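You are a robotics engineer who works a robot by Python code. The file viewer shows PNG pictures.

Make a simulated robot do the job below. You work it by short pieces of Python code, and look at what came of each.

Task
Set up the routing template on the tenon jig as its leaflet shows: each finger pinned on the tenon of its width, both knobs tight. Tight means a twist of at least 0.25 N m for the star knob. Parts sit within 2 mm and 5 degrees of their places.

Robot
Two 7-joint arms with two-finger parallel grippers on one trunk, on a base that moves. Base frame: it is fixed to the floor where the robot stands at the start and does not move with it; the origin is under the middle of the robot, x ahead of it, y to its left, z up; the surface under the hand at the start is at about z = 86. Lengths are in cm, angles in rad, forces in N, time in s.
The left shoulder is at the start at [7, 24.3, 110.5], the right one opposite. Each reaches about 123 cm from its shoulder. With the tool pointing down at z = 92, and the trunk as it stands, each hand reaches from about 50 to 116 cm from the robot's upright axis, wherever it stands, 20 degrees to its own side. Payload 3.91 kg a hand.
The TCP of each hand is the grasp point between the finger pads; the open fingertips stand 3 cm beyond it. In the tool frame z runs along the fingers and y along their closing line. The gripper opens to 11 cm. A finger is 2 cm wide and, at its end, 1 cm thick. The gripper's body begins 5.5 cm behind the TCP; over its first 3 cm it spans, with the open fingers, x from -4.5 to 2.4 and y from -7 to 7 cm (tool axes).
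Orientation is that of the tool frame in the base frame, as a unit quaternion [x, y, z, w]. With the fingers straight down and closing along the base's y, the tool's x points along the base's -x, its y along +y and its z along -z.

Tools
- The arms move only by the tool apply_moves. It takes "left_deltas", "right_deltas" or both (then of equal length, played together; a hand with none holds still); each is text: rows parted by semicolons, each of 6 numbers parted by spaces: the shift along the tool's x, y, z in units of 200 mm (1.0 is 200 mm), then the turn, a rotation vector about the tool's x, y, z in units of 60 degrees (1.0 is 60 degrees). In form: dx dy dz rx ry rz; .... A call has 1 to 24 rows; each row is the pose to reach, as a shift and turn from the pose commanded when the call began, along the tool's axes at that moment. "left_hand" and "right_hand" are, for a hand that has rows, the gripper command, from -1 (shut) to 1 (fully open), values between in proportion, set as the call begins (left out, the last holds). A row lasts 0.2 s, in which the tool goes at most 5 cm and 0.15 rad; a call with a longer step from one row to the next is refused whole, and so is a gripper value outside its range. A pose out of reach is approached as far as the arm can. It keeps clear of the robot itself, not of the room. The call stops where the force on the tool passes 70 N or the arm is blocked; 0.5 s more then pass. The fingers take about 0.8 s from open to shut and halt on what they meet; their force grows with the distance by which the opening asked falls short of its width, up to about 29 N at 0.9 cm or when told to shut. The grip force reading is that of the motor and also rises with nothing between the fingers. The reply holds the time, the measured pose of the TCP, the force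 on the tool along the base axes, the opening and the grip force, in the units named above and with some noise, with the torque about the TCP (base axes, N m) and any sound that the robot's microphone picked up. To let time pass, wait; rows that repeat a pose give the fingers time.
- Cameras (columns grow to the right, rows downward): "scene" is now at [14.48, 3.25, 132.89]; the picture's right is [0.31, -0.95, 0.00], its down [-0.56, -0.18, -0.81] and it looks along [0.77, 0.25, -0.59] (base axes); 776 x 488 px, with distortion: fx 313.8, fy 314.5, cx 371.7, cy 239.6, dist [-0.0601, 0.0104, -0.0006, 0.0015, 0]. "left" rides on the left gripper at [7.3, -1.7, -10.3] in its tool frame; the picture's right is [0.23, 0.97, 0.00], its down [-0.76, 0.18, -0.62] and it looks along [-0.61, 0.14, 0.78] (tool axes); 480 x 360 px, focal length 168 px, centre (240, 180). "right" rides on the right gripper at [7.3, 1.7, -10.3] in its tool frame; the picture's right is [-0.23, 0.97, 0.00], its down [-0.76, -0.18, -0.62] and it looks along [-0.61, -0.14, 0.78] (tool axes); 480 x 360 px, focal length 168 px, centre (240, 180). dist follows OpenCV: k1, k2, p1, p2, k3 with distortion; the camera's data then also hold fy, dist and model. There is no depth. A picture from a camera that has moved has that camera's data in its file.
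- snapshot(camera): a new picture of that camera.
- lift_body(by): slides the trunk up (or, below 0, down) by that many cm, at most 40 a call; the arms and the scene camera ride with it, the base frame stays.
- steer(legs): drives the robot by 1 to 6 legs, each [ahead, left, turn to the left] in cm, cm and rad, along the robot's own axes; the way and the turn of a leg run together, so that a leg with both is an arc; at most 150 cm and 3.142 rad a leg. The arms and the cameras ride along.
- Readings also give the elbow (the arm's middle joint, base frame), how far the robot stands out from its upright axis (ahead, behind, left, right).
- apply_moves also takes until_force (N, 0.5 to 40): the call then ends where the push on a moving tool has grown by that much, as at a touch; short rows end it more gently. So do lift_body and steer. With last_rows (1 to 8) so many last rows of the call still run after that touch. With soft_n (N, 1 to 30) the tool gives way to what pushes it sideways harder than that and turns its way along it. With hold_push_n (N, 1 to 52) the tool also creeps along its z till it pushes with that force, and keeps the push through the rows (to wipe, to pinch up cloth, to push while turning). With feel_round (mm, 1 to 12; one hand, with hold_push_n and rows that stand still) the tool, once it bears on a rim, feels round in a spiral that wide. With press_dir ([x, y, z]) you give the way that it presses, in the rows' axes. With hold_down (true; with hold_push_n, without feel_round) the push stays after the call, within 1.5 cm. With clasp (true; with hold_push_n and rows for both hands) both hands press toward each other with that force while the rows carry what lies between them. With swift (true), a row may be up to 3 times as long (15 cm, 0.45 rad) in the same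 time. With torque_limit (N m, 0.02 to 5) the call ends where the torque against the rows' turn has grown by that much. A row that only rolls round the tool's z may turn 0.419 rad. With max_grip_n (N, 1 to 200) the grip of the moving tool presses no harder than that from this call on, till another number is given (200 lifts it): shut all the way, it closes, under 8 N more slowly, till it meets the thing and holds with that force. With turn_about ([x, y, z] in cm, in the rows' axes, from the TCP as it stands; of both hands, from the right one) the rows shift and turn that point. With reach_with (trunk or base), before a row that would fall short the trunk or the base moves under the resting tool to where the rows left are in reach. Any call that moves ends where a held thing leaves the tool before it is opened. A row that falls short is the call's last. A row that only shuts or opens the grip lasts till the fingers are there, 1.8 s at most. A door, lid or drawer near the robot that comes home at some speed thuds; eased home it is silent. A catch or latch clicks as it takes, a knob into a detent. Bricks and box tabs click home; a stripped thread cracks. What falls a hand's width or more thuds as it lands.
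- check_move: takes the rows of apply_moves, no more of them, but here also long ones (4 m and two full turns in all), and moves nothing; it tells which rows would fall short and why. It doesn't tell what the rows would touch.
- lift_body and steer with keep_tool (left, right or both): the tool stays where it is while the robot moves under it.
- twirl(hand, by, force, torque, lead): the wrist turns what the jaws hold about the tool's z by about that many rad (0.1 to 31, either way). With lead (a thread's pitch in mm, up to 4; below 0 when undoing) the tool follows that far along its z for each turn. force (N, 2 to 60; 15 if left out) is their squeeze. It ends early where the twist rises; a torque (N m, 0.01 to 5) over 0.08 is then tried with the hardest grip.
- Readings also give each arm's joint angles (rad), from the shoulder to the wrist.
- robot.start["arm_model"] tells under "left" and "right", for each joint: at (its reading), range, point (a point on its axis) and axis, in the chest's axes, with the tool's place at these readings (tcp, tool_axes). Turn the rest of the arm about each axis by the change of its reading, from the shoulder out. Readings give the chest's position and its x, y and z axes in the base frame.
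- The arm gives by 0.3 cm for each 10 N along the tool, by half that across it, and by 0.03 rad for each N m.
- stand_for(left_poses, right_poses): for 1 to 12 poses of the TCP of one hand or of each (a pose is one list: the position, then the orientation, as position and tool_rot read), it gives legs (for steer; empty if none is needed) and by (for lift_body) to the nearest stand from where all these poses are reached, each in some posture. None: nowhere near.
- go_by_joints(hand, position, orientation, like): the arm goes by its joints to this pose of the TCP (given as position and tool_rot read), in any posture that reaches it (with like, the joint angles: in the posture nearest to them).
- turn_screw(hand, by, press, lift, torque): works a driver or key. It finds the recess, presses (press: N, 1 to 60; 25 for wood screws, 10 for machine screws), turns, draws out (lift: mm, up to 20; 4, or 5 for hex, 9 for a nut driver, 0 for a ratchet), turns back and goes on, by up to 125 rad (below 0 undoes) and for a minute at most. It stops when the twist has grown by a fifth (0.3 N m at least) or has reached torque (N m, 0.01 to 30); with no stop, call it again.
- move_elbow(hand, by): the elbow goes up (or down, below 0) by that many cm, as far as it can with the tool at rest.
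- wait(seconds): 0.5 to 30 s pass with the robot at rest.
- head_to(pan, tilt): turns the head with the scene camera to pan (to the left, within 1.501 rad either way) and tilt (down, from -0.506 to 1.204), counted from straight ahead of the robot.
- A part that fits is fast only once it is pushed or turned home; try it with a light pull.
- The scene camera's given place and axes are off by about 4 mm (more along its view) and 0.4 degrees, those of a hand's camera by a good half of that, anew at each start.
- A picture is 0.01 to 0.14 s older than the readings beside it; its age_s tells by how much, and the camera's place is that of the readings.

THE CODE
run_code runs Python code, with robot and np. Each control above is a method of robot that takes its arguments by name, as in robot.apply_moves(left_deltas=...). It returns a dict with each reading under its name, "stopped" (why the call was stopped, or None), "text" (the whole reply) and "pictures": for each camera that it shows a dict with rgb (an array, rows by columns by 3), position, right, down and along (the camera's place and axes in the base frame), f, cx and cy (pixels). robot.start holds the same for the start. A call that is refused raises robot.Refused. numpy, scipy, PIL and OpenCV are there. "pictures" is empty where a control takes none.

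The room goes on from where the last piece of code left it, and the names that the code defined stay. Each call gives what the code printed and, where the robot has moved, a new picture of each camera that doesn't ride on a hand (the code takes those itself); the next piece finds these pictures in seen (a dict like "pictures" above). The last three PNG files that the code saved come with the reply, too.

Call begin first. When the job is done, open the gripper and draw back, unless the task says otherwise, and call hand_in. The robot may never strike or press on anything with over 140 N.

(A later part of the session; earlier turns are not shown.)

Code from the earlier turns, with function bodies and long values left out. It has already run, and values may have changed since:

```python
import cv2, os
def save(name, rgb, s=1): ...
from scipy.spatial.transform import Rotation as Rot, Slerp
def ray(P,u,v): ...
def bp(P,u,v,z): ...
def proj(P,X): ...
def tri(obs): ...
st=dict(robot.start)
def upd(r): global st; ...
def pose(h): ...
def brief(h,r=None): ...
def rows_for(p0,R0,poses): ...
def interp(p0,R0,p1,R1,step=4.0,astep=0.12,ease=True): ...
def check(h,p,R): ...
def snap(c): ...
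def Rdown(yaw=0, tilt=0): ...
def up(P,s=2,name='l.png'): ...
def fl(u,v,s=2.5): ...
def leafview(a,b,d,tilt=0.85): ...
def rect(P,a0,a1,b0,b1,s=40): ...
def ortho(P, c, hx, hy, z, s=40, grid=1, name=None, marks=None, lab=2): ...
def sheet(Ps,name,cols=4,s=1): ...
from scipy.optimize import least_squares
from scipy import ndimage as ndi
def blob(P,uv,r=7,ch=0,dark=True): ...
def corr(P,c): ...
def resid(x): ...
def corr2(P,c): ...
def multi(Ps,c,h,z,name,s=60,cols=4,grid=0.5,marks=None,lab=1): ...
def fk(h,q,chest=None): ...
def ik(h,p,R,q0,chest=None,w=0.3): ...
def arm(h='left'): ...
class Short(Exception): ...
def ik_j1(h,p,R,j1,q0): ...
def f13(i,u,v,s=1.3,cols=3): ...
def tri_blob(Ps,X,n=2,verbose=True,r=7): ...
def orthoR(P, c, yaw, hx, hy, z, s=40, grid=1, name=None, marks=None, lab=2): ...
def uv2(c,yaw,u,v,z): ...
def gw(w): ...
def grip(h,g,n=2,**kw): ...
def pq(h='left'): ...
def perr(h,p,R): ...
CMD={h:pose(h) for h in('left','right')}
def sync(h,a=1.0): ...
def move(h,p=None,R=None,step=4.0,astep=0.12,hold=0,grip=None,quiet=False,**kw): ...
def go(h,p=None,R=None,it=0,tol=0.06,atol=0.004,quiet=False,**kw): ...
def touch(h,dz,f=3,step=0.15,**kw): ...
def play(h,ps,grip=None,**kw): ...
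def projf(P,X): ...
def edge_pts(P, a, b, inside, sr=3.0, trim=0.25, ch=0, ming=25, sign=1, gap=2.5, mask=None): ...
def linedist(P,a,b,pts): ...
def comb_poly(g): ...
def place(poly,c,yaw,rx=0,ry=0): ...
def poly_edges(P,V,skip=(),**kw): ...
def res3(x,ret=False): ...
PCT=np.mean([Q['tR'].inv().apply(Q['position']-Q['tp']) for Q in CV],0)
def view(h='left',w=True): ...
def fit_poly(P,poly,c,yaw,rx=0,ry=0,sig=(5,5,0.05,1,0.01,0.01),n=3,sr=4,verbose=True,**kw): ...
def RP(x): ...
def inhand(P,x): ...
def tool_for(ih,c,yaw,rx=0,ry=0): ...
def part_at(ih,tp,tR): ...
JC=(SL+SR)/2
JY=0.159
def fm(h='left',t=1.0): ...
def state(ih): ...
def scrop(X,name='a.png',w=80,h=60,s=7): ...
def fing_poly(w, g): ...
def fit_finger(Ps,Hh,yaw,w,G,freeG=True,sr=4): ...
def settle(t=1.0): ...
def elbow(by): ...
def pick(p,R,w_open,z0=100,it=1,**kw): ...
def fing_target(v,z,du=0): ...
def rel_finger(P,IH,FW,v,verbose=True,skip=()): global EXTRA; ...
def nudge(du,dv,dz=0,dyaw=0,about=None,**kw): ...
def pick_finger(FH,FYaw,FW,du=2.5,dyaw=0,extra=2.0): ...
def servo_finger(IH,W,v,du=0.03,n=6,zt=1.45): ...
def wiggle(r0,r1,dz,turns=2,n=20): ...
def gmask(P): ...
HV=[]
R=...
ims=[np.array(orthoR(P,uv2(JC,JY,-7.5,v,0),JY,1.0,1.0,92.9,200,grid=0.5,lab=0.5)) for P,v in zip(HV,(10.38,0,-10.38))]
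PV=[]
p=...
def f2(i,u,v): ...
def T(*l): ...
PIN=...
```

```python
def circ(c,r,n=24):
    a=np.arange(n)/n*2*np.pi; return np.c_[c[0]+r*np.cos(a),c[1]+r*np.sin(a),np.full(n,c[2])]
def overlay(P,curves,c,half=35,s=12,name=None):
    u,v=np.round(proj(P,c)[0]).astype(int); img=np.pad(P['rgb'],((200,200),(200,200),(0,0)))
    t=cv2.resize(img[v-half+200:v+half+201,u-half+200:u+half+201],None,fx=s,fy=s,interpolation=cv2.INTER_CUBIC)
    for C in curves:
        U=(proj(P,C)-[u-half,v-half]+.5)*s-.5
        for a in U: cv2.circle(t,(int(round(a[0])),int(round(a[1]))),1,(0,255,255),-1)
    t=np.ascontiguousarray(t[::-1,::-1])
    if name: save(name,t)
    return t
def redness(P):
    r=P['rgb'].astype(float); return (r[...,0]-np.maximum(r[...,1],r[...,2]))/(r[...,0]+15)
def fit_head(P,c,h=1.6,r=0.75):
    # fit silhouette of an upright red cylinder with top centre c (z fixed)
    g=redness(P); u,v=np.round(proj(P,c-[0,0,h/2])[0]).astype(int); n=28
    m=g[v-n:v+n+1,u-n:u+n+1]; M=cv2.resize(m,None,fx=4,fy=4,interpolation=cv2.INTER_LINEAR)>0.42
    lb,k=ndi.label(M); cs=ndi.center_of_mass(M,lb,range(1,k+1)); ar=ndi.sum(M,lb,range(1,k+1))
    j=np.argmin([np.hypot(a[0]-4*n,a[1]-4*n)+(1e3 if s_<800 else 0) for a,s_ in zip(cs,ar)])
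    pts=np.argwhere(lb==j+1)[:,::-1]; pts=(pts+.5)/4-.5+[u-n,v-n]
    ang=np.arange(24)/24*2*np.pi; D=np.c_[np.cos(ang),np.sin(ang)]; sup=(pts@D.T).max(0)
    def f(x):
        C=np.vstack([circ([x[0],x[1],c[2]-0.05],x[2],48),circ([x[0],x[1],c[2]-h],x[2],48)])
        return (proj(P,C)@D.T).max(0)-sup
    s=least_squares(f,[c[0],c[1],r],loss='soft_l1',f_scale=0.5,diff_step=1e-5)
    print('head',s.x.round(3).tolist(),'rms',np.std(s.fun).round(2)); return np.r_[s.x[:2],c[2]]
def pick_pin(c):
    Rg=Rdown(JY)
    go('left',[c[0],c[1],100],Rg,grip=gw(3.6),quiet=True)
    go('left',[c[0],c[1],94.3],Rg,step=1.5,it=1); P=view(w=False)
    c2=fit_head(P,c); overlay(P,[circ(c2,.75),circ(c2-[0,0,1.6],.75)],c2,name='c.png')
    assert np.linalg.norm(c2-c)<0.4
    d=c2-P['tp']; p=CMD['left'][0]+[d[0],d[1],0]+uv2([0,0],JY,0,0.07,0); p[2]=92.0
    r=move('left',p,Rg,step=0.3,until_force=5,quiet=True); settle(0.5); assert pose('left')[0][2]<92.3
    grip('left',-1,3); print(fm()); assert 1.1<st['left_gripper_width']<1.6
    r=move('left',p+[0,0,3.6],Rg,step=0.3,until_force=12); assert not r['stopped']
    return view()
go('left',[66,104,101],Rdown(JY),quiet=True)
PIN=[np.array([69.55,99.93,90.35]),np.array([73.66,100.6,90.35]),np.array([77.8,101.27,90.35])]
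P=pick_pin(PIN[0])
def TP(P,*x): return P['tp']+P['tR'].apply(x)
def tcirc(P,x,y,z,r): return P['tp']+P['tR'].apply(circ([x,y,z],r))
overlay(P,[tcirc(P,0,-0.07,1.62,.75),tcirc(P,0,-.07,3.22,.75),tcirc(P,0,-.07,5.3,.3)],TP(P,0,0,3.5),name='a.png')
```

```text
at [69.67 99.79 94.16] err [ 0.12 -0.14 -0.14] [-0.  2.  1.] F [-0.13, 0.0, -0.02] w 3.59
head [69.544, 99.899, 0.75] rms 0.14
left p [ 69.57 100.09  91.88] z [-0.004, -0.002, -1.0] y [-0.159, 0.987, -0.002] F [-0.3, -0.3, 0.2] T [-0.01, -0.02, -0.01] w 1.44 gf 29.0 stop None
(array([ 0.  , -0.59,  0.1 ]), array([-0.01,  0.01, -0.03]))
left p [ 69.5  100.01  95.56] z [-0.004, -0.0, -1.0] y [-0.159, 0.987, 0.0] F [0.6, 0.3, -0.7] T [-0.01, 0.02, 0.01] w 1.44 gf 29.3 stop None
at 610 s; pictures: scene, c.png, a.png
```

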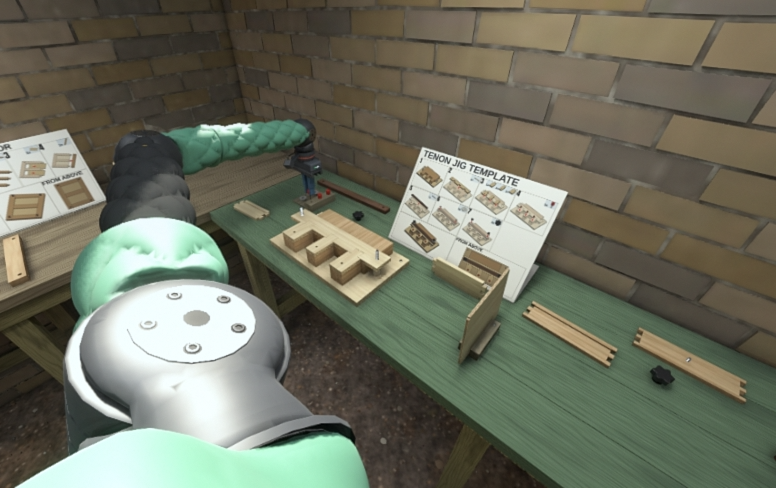

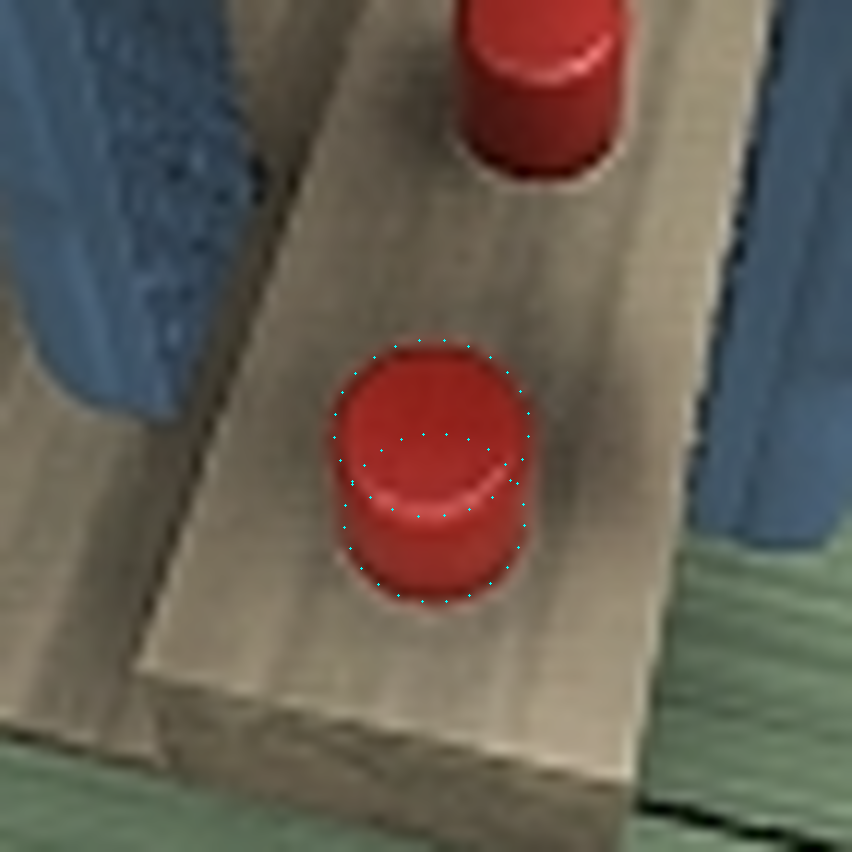

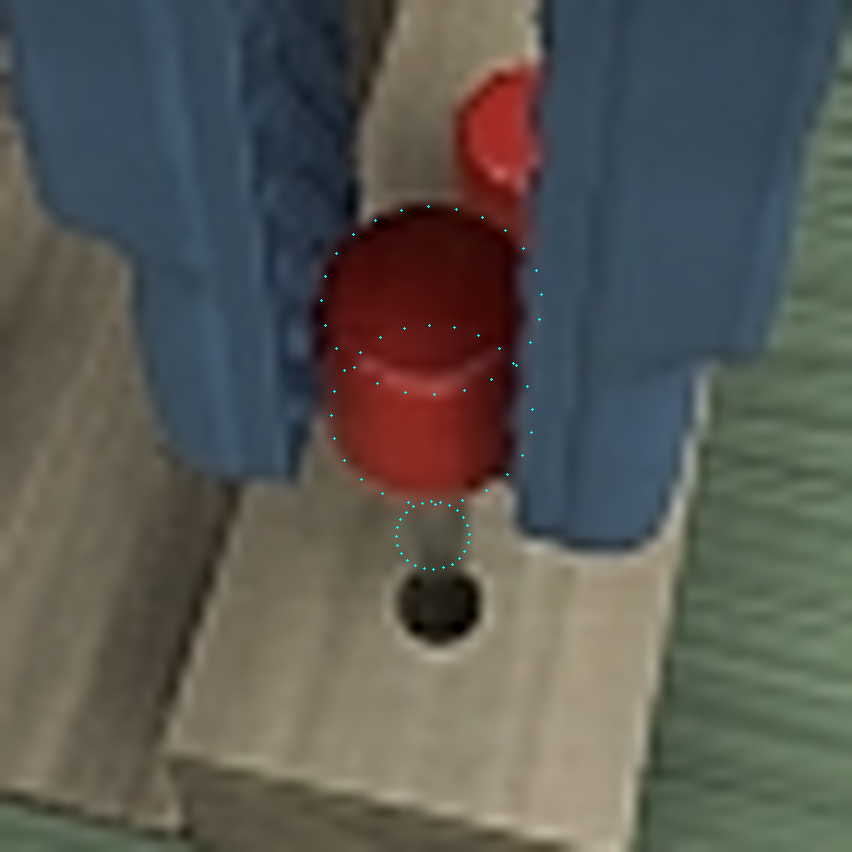

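```python
def to_hole(v,z=100.2):
    p,R=CMD['left']; go('left',[p[0],p[1],104],R,step=2.5,quiet=True)
    h=uv2(JC,JY,-7.45,v+0.07,104); go('left',h,Rdown(JY),step=3,quiet=True); h[2]=z; go('left',h,Rdown(JY),step=1.5,it=1); return view(w=False)
P=to_hole(10.38)
overlay(P,[tcirc(P,0,-0.07,1.62,.75),tcirc(P,0,-.07,3.22,.75),tcirc(P,0,-.07,5.3,.3)],TP(P,0,0,4.5),half=30,s=16,name='a.png')
```

```text
at [ 53.37  81.08 100.12] err [-0.08  0.05 -0.08] [-2. -4. -1.] F [0.11, -0.01, 0.12] w 1.43
at 619 s; pictures: scene, a.png
```

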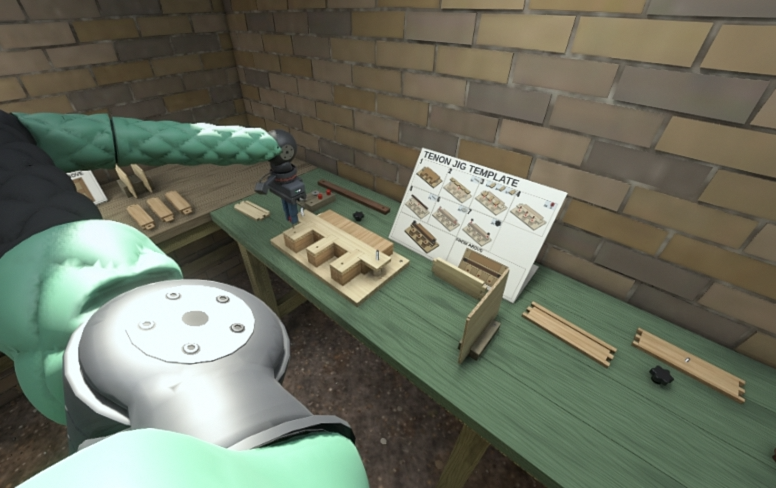

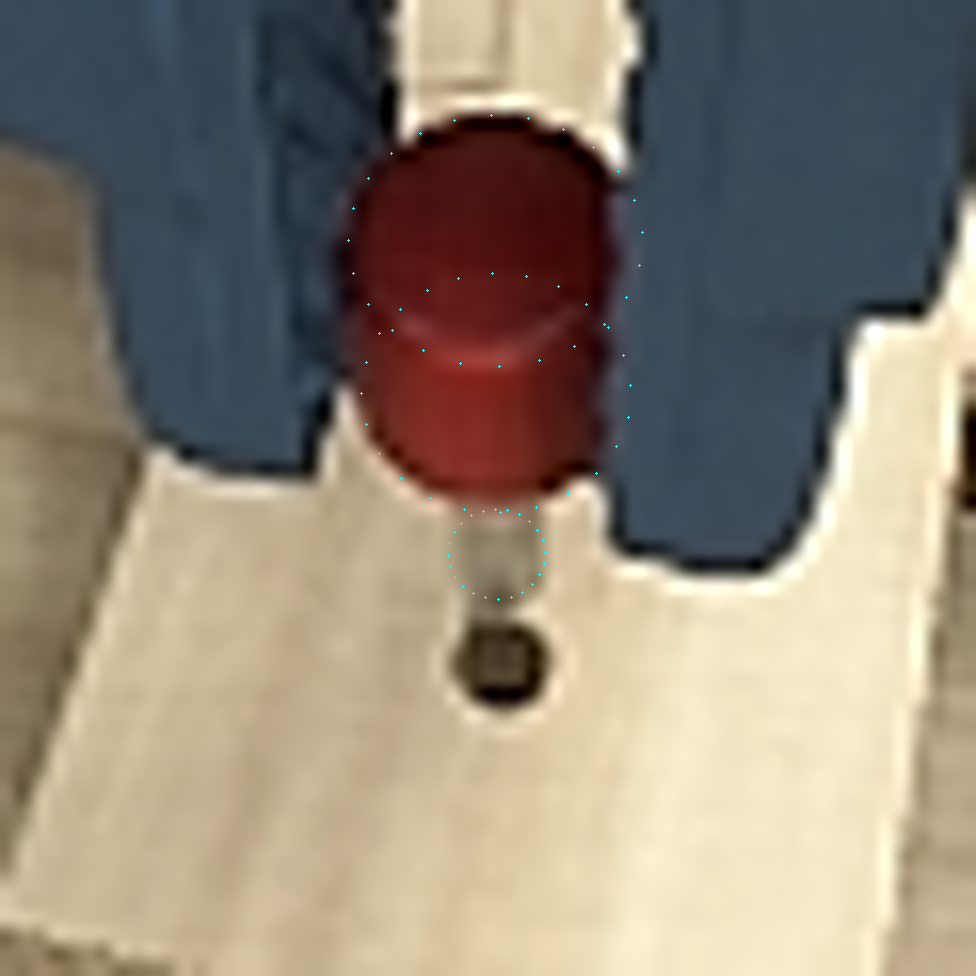

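```python
def hole_off(P,v,tip=(0,-0.05,5.8)):
    h=uv2(JC,JY,-7.45,v,92.9); b=blob(P,proj(P,h)[0],8)
    W=bp(P,*b[0],92.9); t=TP(P,*tip); d=Rot.from_euler('z',-JY).apply(W-t); print('hole - tip',d.round(3).tolist(),'area',round(b[1],1),'hole',Rot.from_euler('z',-JY).apply(W-JC)[:2]); return d
def servo_pin(v,tip=(0,-0.05,5.8),n=5):
    for i in range(n):
        P=view(w=False); d=hole_off(P,v,tip)
        if max(abs(d[:2]))<0.04: return P
        nudge(0.7*d[0],0.7*d[1],quiet=True)
    return view(w=False)
P=servo_pin(10.38)
r=touch('left',2.2,f=3,step=0.12); P=view(); print(fm())
overlay(P,[tcirc(P,0,-0.07,1.62,.75),tcirc(P,0,-.07,3.22,.75)],TP(P,0,0,4.5),half=30,s=14,name='a.png')
```

```text
hole - tip [0.191, -0.003, -1.476] area 27.5 hole [-7.3  10.34]
hole - tip [0.008, -0.025, -1.529] area 28.0 hole [-7.38 10.39]
left p [53.58 81.1  97.92] z [0.002, -0.002, -1.0] y [-0.157, 0.988, -0.002] F [-1.2, 0.7, 0.8] T [0.0, 0.08, 0.01] w 1.43 gf 28.8 stop None
(array([-1.45, -0.32,  0.28]), array([-0.03,  0.06, -0.03]))
at 628 s; pictures: scene, a.png
```

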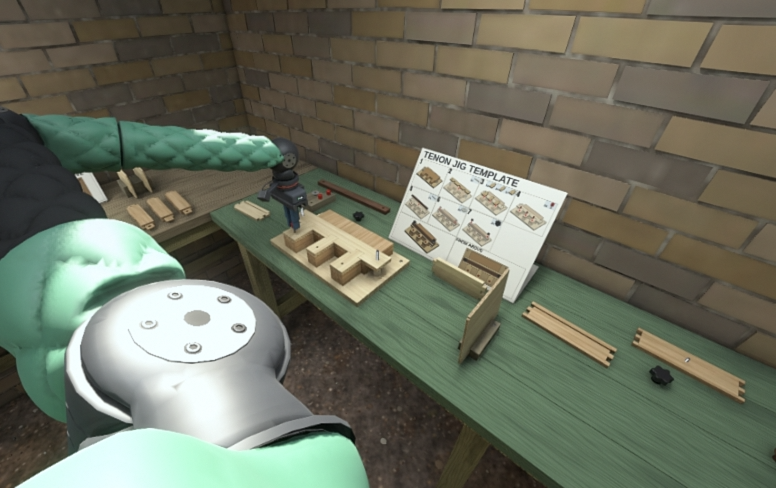

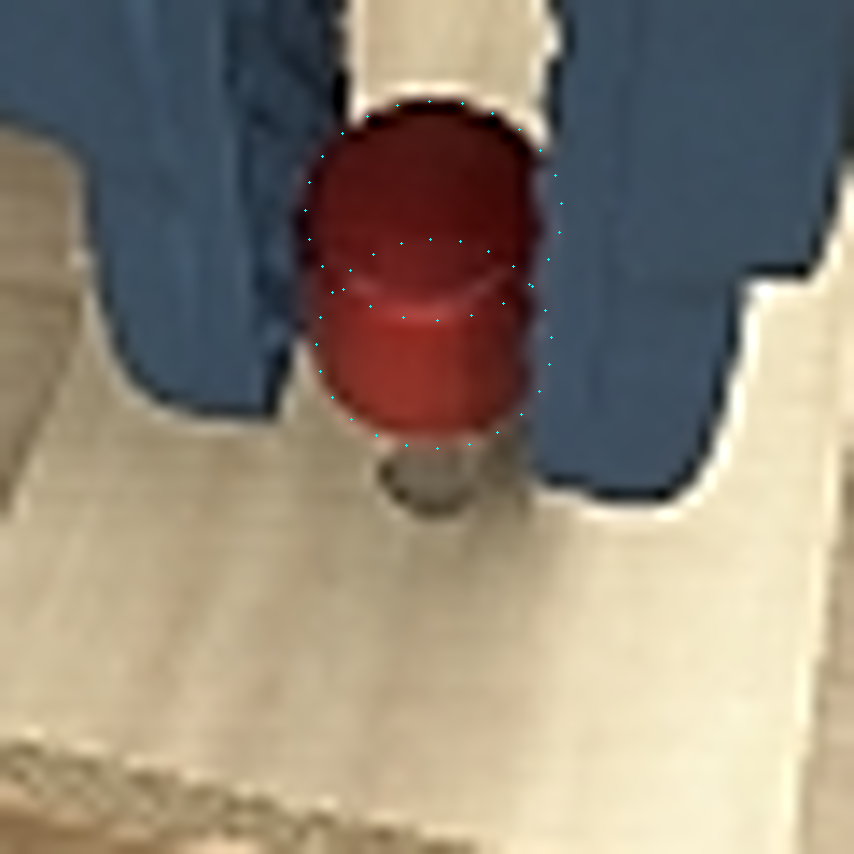

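```python
nudge(-0.1,0,0)
r=touch('left',2.2,f=6,step=0.1); P=view(); print(fm())
overlay(P,[tcirc(P,0,-0.07,1.62,.75),tcirc(P,0,-.07,3.22,.75)],TP(P,0,0,4.5),half=30,s=14,name='a.png')
```

```text
at [53.39 81.04 97.97] err [-0.1   0.   -0.03] [-2. -4. -1.] F [0.07, -0.05, -0.08] w 1.43
left p [53.44 81.08 96.88] z [0.006, -0.002, -1.0] y [-0.157, 0.988, -0.002] F [1.6, -0.7, 2.4] T [-0.04, -0.04, -0.02] w 1.43 gf 29.1 stop stopped in row 14 (left hand): the force on the tool changed by as much as was asked; the commanded pose now lies on the row's line, as far along as the tool got
(array([ 1.88, -1.3 ,  1.1 ]), array([-0.03, -0.12,  0.03]))
at 635 s; pictures: scene, a.png
```

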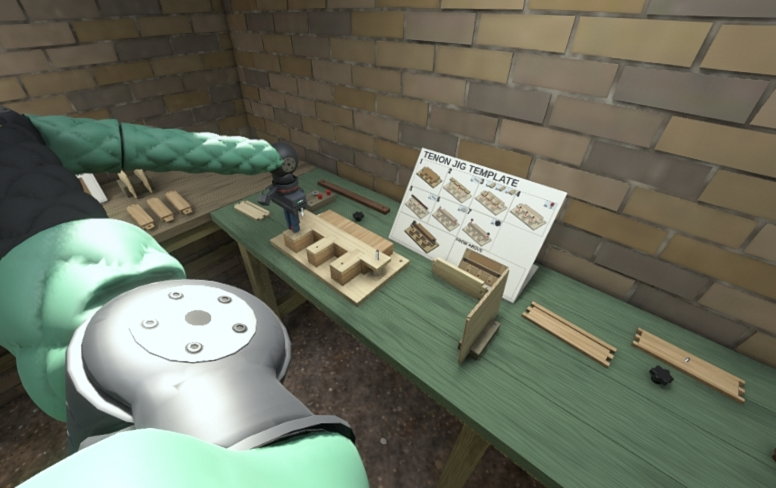

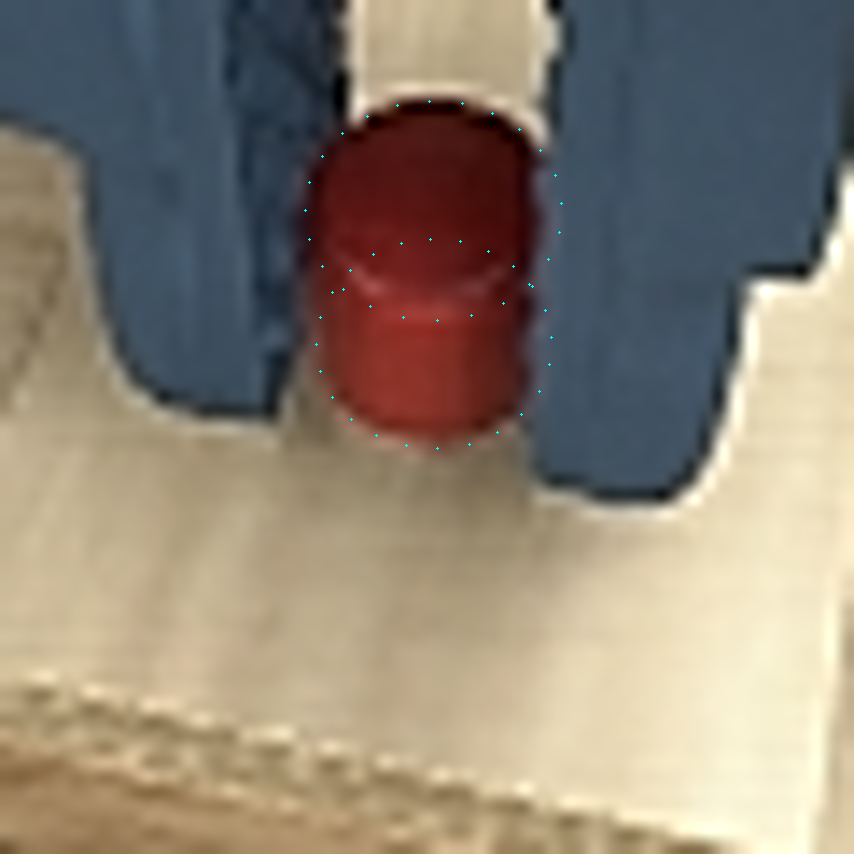

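```python
def relax(k=0.025,n=2,thr=0.8):
    for i in range(n):
        f,t=fm(t=0.5)
        if np.hypot(f[0],f[1])<thr: break
        p,R=CMD['left']; move('left',p+[k*f[0],k*f[1],0],R,quiet=True)
    return f
print(relax())
r=touch('left',1.2,f=8,step=0.1); P=view(); print(fm(),pose('left')[0])
```

```text
[ 0.3  -0.4  -0.57]
left p [53.49 81.08 96.85] z [0.002, 0.004, -1.0] y [-0.157, 0.988, 0.004] F [-1.8, 1.3, 1.7] T [0.02, 0.08, 0.0] w 1.43 gf 29.4 stop stopped in row 6 (left hand): the force on the tool changed by as much as was asked; the commanded pose now lies on the row's line, as far along as the tool got
(array([ 0.84,  2.25, -0.18]), array([ 0.12, -0.04,  0.02])) [53.47 81.07 96.85]
at 640 s; pictures: scene
```

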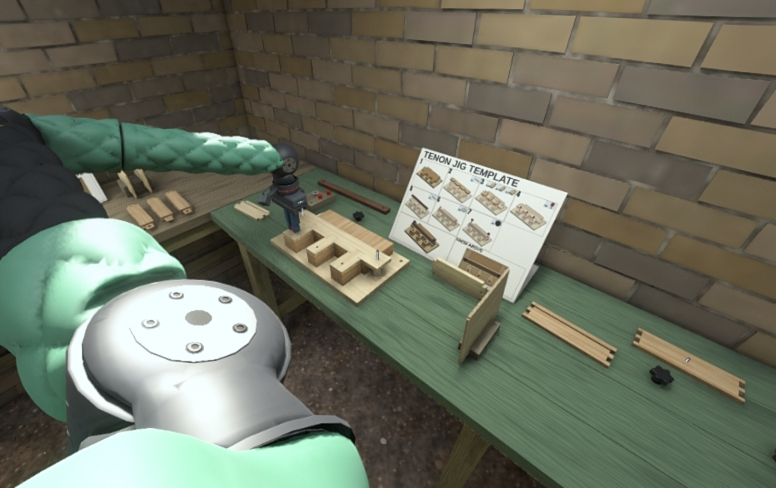

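```python
p0,R=CMD['left']; print(p0)
for dz in (0.15,0.3,0.45,0.6):
    r=move('left',p0-[0,0,dz],R,step=0.1,quiet=True); f,t=fm(t=0.5); print(dz,pose('left')[0],f,t,[l for l in r['text'].split('\n') if 'sound' in l or 'heard' in l])
    if f[2]>17: break
P=view(w=False); overlay(P,[tcirc(P,0,-0.07,1.62,.75),tcirc(P,0,-.07,3.22,.75)],TP(P,0,0,4.5),half=30,s=14,name='a.png'); scrop(uv2(JC,JY,-7.5,10.4,94),'b.png',w=35,h=28,s=16)
```

```text
[53.53 81.   96.85]
0.15 [53.48 81.07 96.85] [1.1  2.88 4.17] [ 0.15 -0.07 -0.02] []
0.3 [53.48 81.07 96.85] [0.88 3.05 6.4 ] [ 0.14 -0.03  0.01] []
0.45 [53.53 81.1  96.82] [0.03 3.42 9.53] [ 0.19 -0.03  0.04] []
0.6 [53.45 81.14 96.57] [-0.82  0.86  8.05] [0.05 0.05 0.01] []
at 644 s; pictures: scene, a.png, b.png
```

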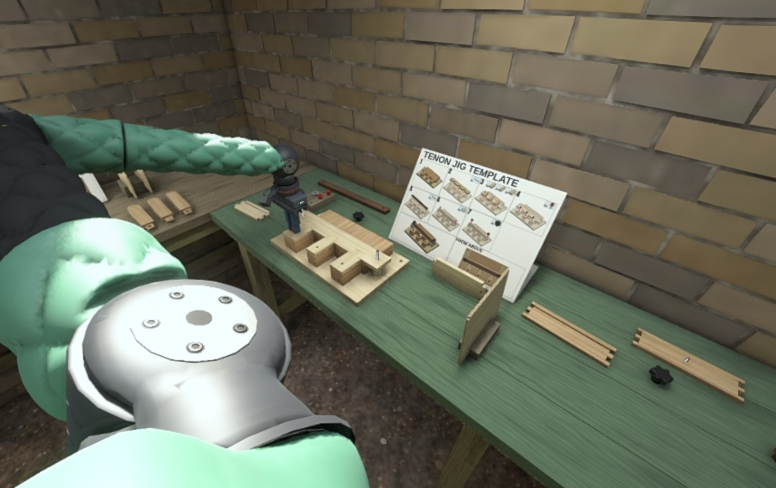

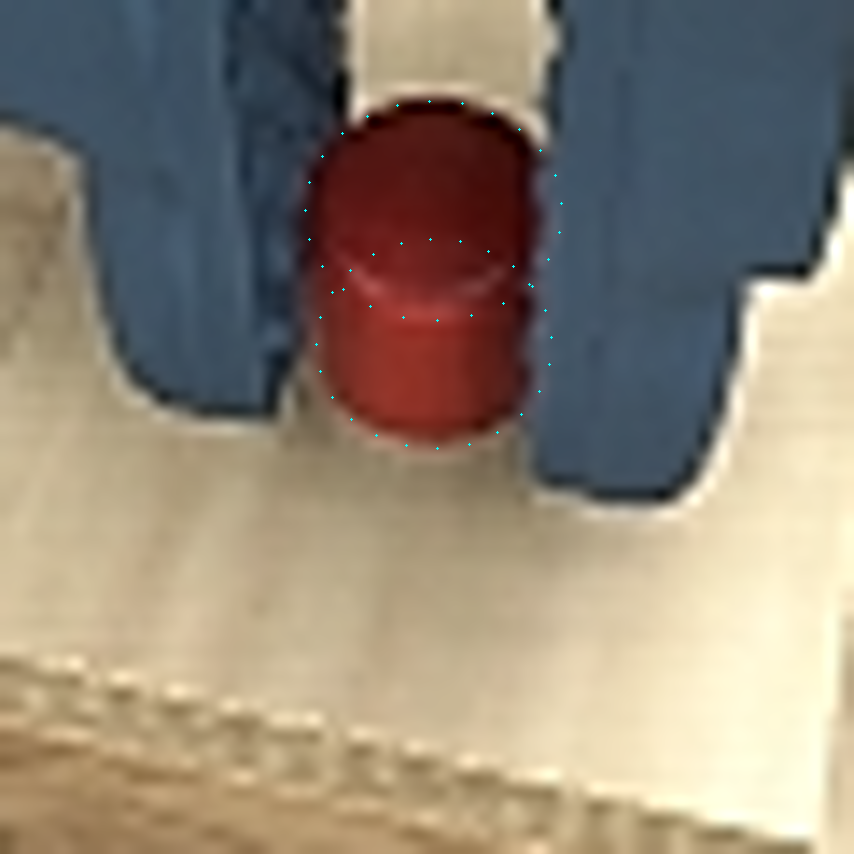

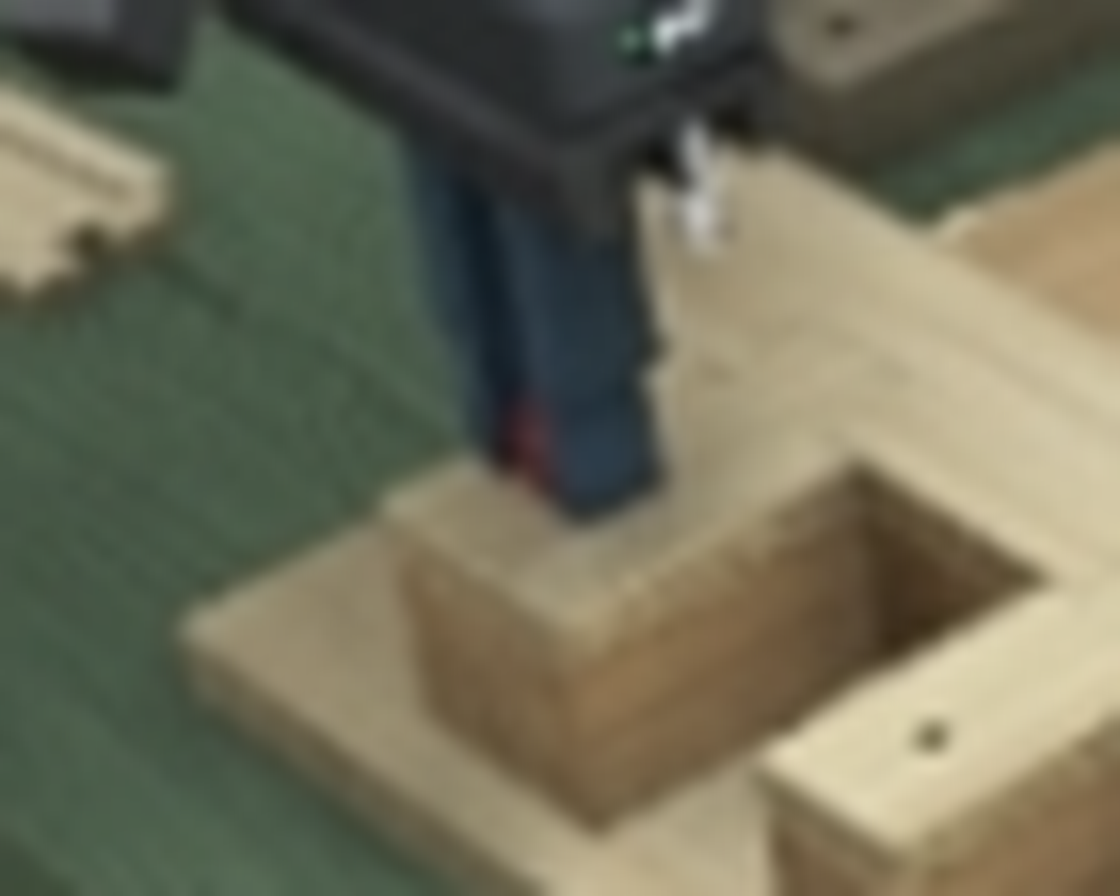

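```python
def press(fmax=20,zmin=95.0,stepz=0.15):
    while True:
        p,R=CMD['left']
        if p[2]<zmin: break
        r=move('left',p-[0,0,stepz],R,step=0.1,quiet=True); f,t=fm(t=0.5); print(round(p[2]-stepz,2),pose('left')[0],f,[l for l in r['text'].split('\n') if 'sound' in l or 'heard' in l or 'click' in l])
        if f[2]>fmax: break
press()
P=view(w=False); overlay(P,[tcirc(P,0,-0.07,1.62,.75),tcirc(P,0,-.07,3.22,.75)],TP(P,0,0,4.5),half=30,s=14,name='a.png')
```

```text
96.1 [53.49 81.08 96.42] [-0.1   2.63  7.8 ] []
95.95 [53.53 81.15 96.35] [0.84 3.3  7.71] []
95.8 [53.43 81.08 96.25] [0.38 2.48 7.58] []
95.65 [53.41 81.05 96.06] [0.15 2.46 7.43] []
95.5 [53.41 81.06 96.06] [-1.27  0.91 12.14] []
95.35 [53.4  81.04 96.05] [-0.54  3.29 14.61] []
95.2 [53.4  81.04 96.05] [-0.09  4.1  19.41] []
95.05 [53.39 81.03 96.03] [ 0.58  4.2  21.14] []
at 652 s; pictures: scene, a.png
```

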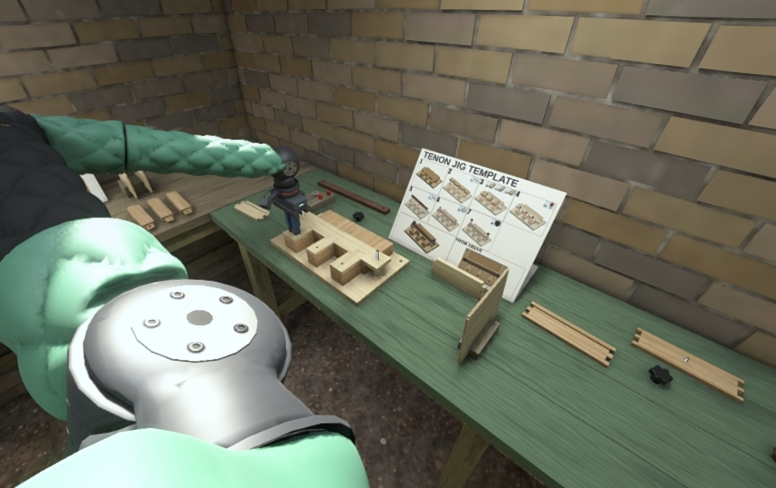

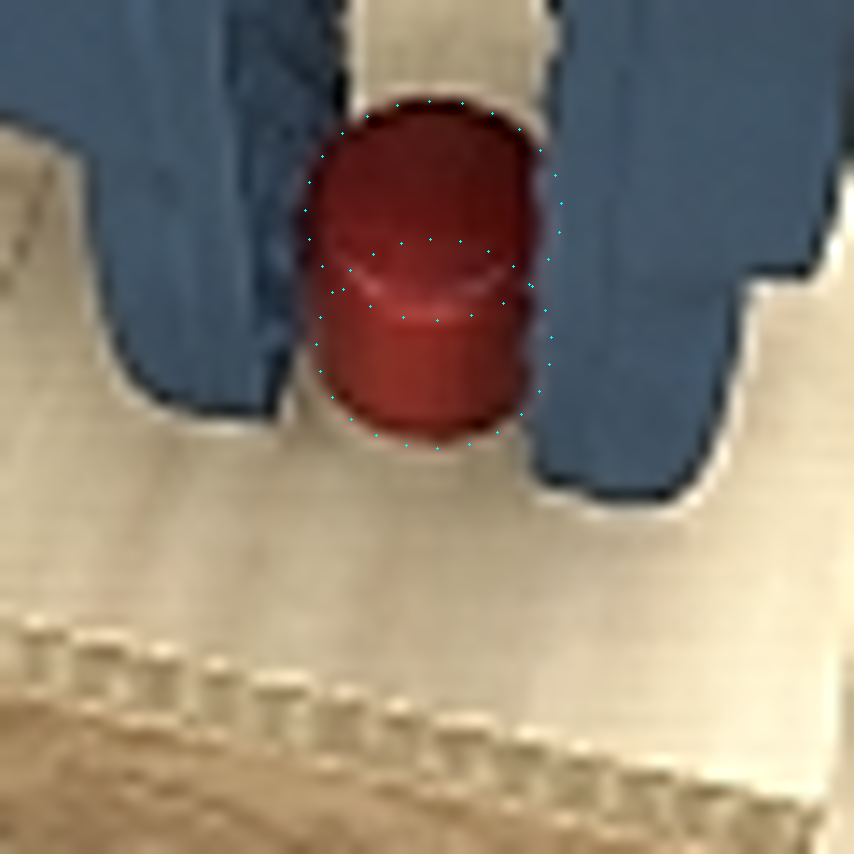

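```python
def release_pin():
    pm,_=pose('left'); p,R=CMD['left']; move('left',[p[0],p[1],pm[2]-0.08],R,step=0.3,quiet=True); print(relax())
    grip('left',gw(3.6),3); p,R=CMD['left']; go('left',[p[0],p[1],104],R,step=1.5,quiet=True)
release_pin()
P=pick_pin(PIN[1])
P=to_hole(0)
overlay(P,[tcirc(P,0,-0.07,1.62,.75),tcirc(P,0,-.07,3.22,.75),tcirc(P,0,-.07,5.3,.3)],TP(P,0,0,4.5),half=30,s=16,name='a.png')
```

```text
[0.11 2.69 2.06]
left p [53.49 81.05 95.97] z [-0.002, -0.0, -1.0] y [-0.159, 0.987, 0.0] F [0.2, 0.4, 0.6] T [0.01, -0.03, -0.04] w 3.64 gf 0.0 stop None
at [ 73.79 100.69  94.28] err [ 0.13  0.09 -0.02] [-0.  2.  1.] F [0.31, -0.21, -0.09] w 3.64
head [73.668, 100.442, 0.747] rms 0.15
left p [ 73.67 100.74  92.06] z [-0.004, -0.002, -1.0] y [-0.159, 0.987, -0.002] F [0.3, 0.6, -0.2] T [-0.03, -0.01, 0.0] w 1.4 gf 29.4 stop None
(array([ 0.02, -0.12, -0.13]), array([ 0.  , -0.01,  0.  ]))
left p [ 73.72 100.72  95.67] z [-0.004, -0.002, -1.0] y [-0.159, 0.987, -0.002] F [0.5, -0.3, -0.5] T [0.0, -0.03, -0.02] w 1.4 gf 29.0 stop None
at [ 55.    71.04 100.04] err [-0.1   0.26 -0.16] [-0.  4.  1.] F [0.03, 0.2, -0.03] w 1.4
at 685 s; pictures: scene, c.png, a.png
```

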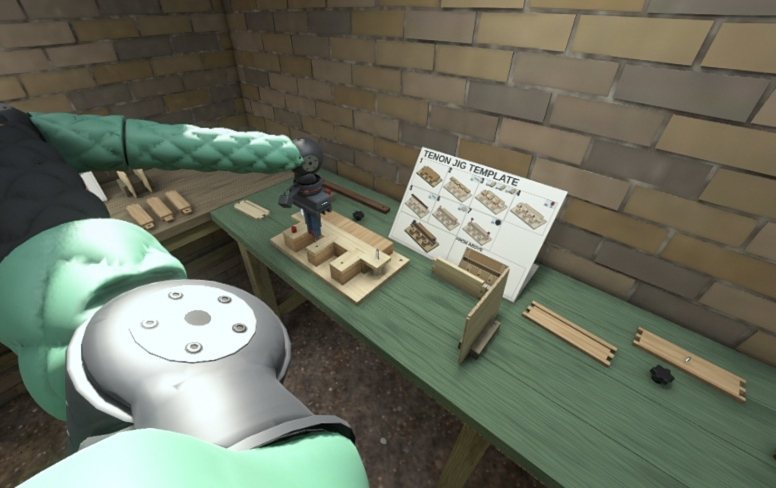

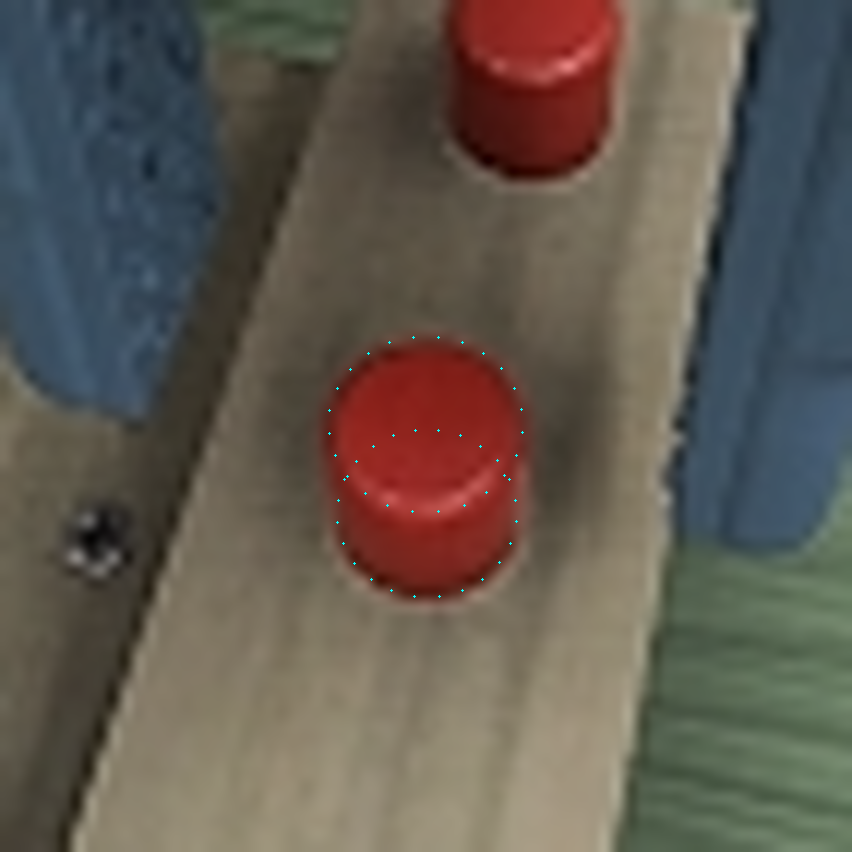

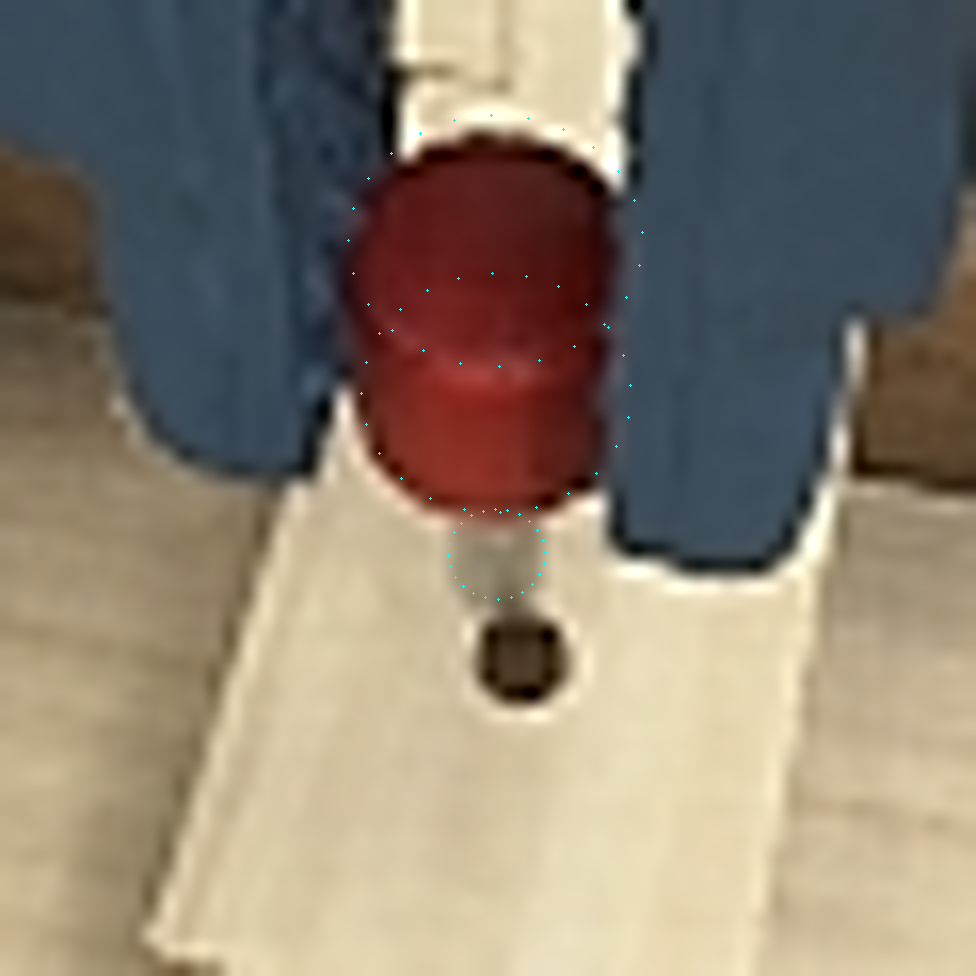

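```python
def insert_pin(v,zseat):
    P=servo_pin(v,tip=(-0.04,-0.05,6.0))
    z=pose('left')[0][2]
    r=touch('left',z-(zseat+1.9),f=3.5,step=0.12); 
    assert pose('left')[0][2]<zseat+2.3,'on rim'
    print(relax())
    r=touch('left',1.3,f=5,step=0.1); print(relax())
    assert pose('left')[0][2]<zseat+1.0,'caught at tenon'
    press(fmax=19,zmin=zseat-1.2,stepz=0.2)
    P=view(w=False); overlay(P,[tcirc(P,0,-0.07,1.62,.75),tcirc(P,0,-.07,3.22,.75)],TP(P,0,0,4.5),half=30,s=14,name='a.png')
insert_pin(0,96.23)
```

```text
hole - tip [0.206, -0.108, -1.224] area 29.6 hole [-7.45 -0.  ]
hole - tip [-0.034, -0.103, -1.26] area 26.4 hole [-7.44 -0.14]
hole - tip [-0.008, -0.007, -1.313] area 26.2 hole [-7.47 -0.08]
left p [55.26 70.86 97.97] z [-0.004, -0.0, -1.0] y [-0.159, 0.987, 0.0] F [-0.3, -1.0, -0.1] T [-0.03, 0.0, -0.01] w 1.4 gf 28.9 stop None
[ 0.07 -0.27 -0.03]
left p [55.1  70.82 97.15] z [0.0, -0.002, -1.0] y [-0.159, 0.987, -0.002] F [-1.1, 0.3, -0.7] T [0.09, 0.09, 0.03] w 1.44 gf 29.2 stop stopped in row 12 (left hand): the force on the tool changed by as much as was asked; the commanded pose now lies on the row's line, as far along as the tool got
[-1.58  1.3  -1.61]
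96.95 [55.07 70.83 97.15] [ 1.96 -0.71  2.61] []
96.75 [55.02 70.86 97.12] [2.11 0.58 6.08] []
96.55 [55.2  70.81 97.01] [ 0.56 -0.17  8.77] []
96.35 [55.13 70.8  96.84] [ 0.3  -0.26  7.6 ] []
96.15 [55.21 70.86 96.64] [-0.22 -0.16  8.11] []
95.95 [55.2  70.85 96.3 ] [-0.67 -0.37  8.16] []
95.75 [55.2  70.9  96.33] [-0.59 -0.7   8.13] ['heard: snap']
95.55 [55.2  70.9  96.32] [-1.23 -0.22 11.51] []
95.35 [55.19 70.89 96.31] [-1.64  0.49 16.71] []
95.15 [55.19 70.89 96.29] [-2.05  1.08 20.52] []
at 711 s; pictures: scene, a.png
```

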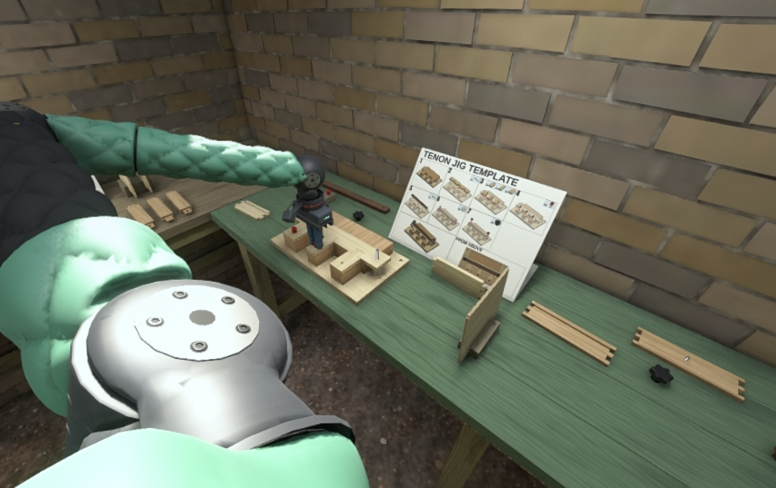

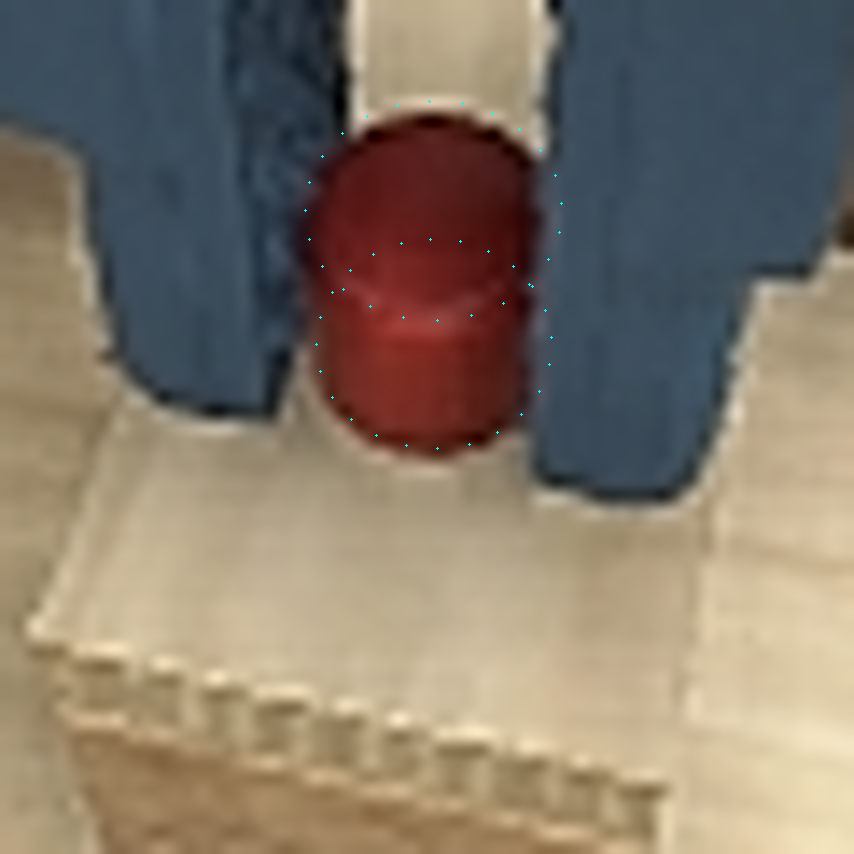

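```python
def upd(r):
    for k,v in r.items(): st[k]=v
    for l in r.get('text','').split('\n'):
        if 'heard' in l: print('  >>',l,'at',r.get('clock'))
    return r
release_pin()
P=pick_pin(PIN[2])
P=to_hole(-10.38)
overlay(P,[tcirc(P,0,-0.07,1.62,.75),tcirc(P,0,-.07,3.22,.75),tcirc(P,0,-.07,5.3,.3)],TP(P,0,0,4.5),half=30,s=16,name='a.png')
```

```text
[ 1.46  1.24 -1.79]
left p [55.24 70.88 96.35] z [0.002, -0.002, -1.0] y [-0.157, 0.988, -0.002] F [-0.2, -0.5, -1.5] T [0.03, 0.01, -0.04] w 3.63 gf 0.1 stop None
at [ 77.74 101.3   94.43] err [-0.06  0.03  0.13] [-2. -2. -1.] F [0.1, -0.13, -0.1] w 3.63
head [77.805, 101.235, 0.741] rms 0.2
left p [ 77.7  101.36  92.07] z [0.002, -0.004, -1.0] y [-0.157, 0.988, -0.004] F [-0.2, 0.6, -0.6] T [0.01, 0.0, -0.02] w 1.39 gf 28.9 stop None
(array([ 0.18,  0.4 , -0.05]), array([0.  , 0.02, 0.01]))
left p [ 77.73 101.32  95.66] z [0.002, -0.004, -1.0] y [-0.157, 0.988, -0.004] F [0.2, 0.0, -0.2] T [0.0, 0.02, 0.0] w 1.39 gf 28.6 stop None
at [ 56.69  60.69 100.18] err [-0.05  0.15 -0.02] [-2. -2. -1.] F [0.01, -0.06, 0.03] w 1.39
at 746 s; pictures: scene, c.png, a.png
```

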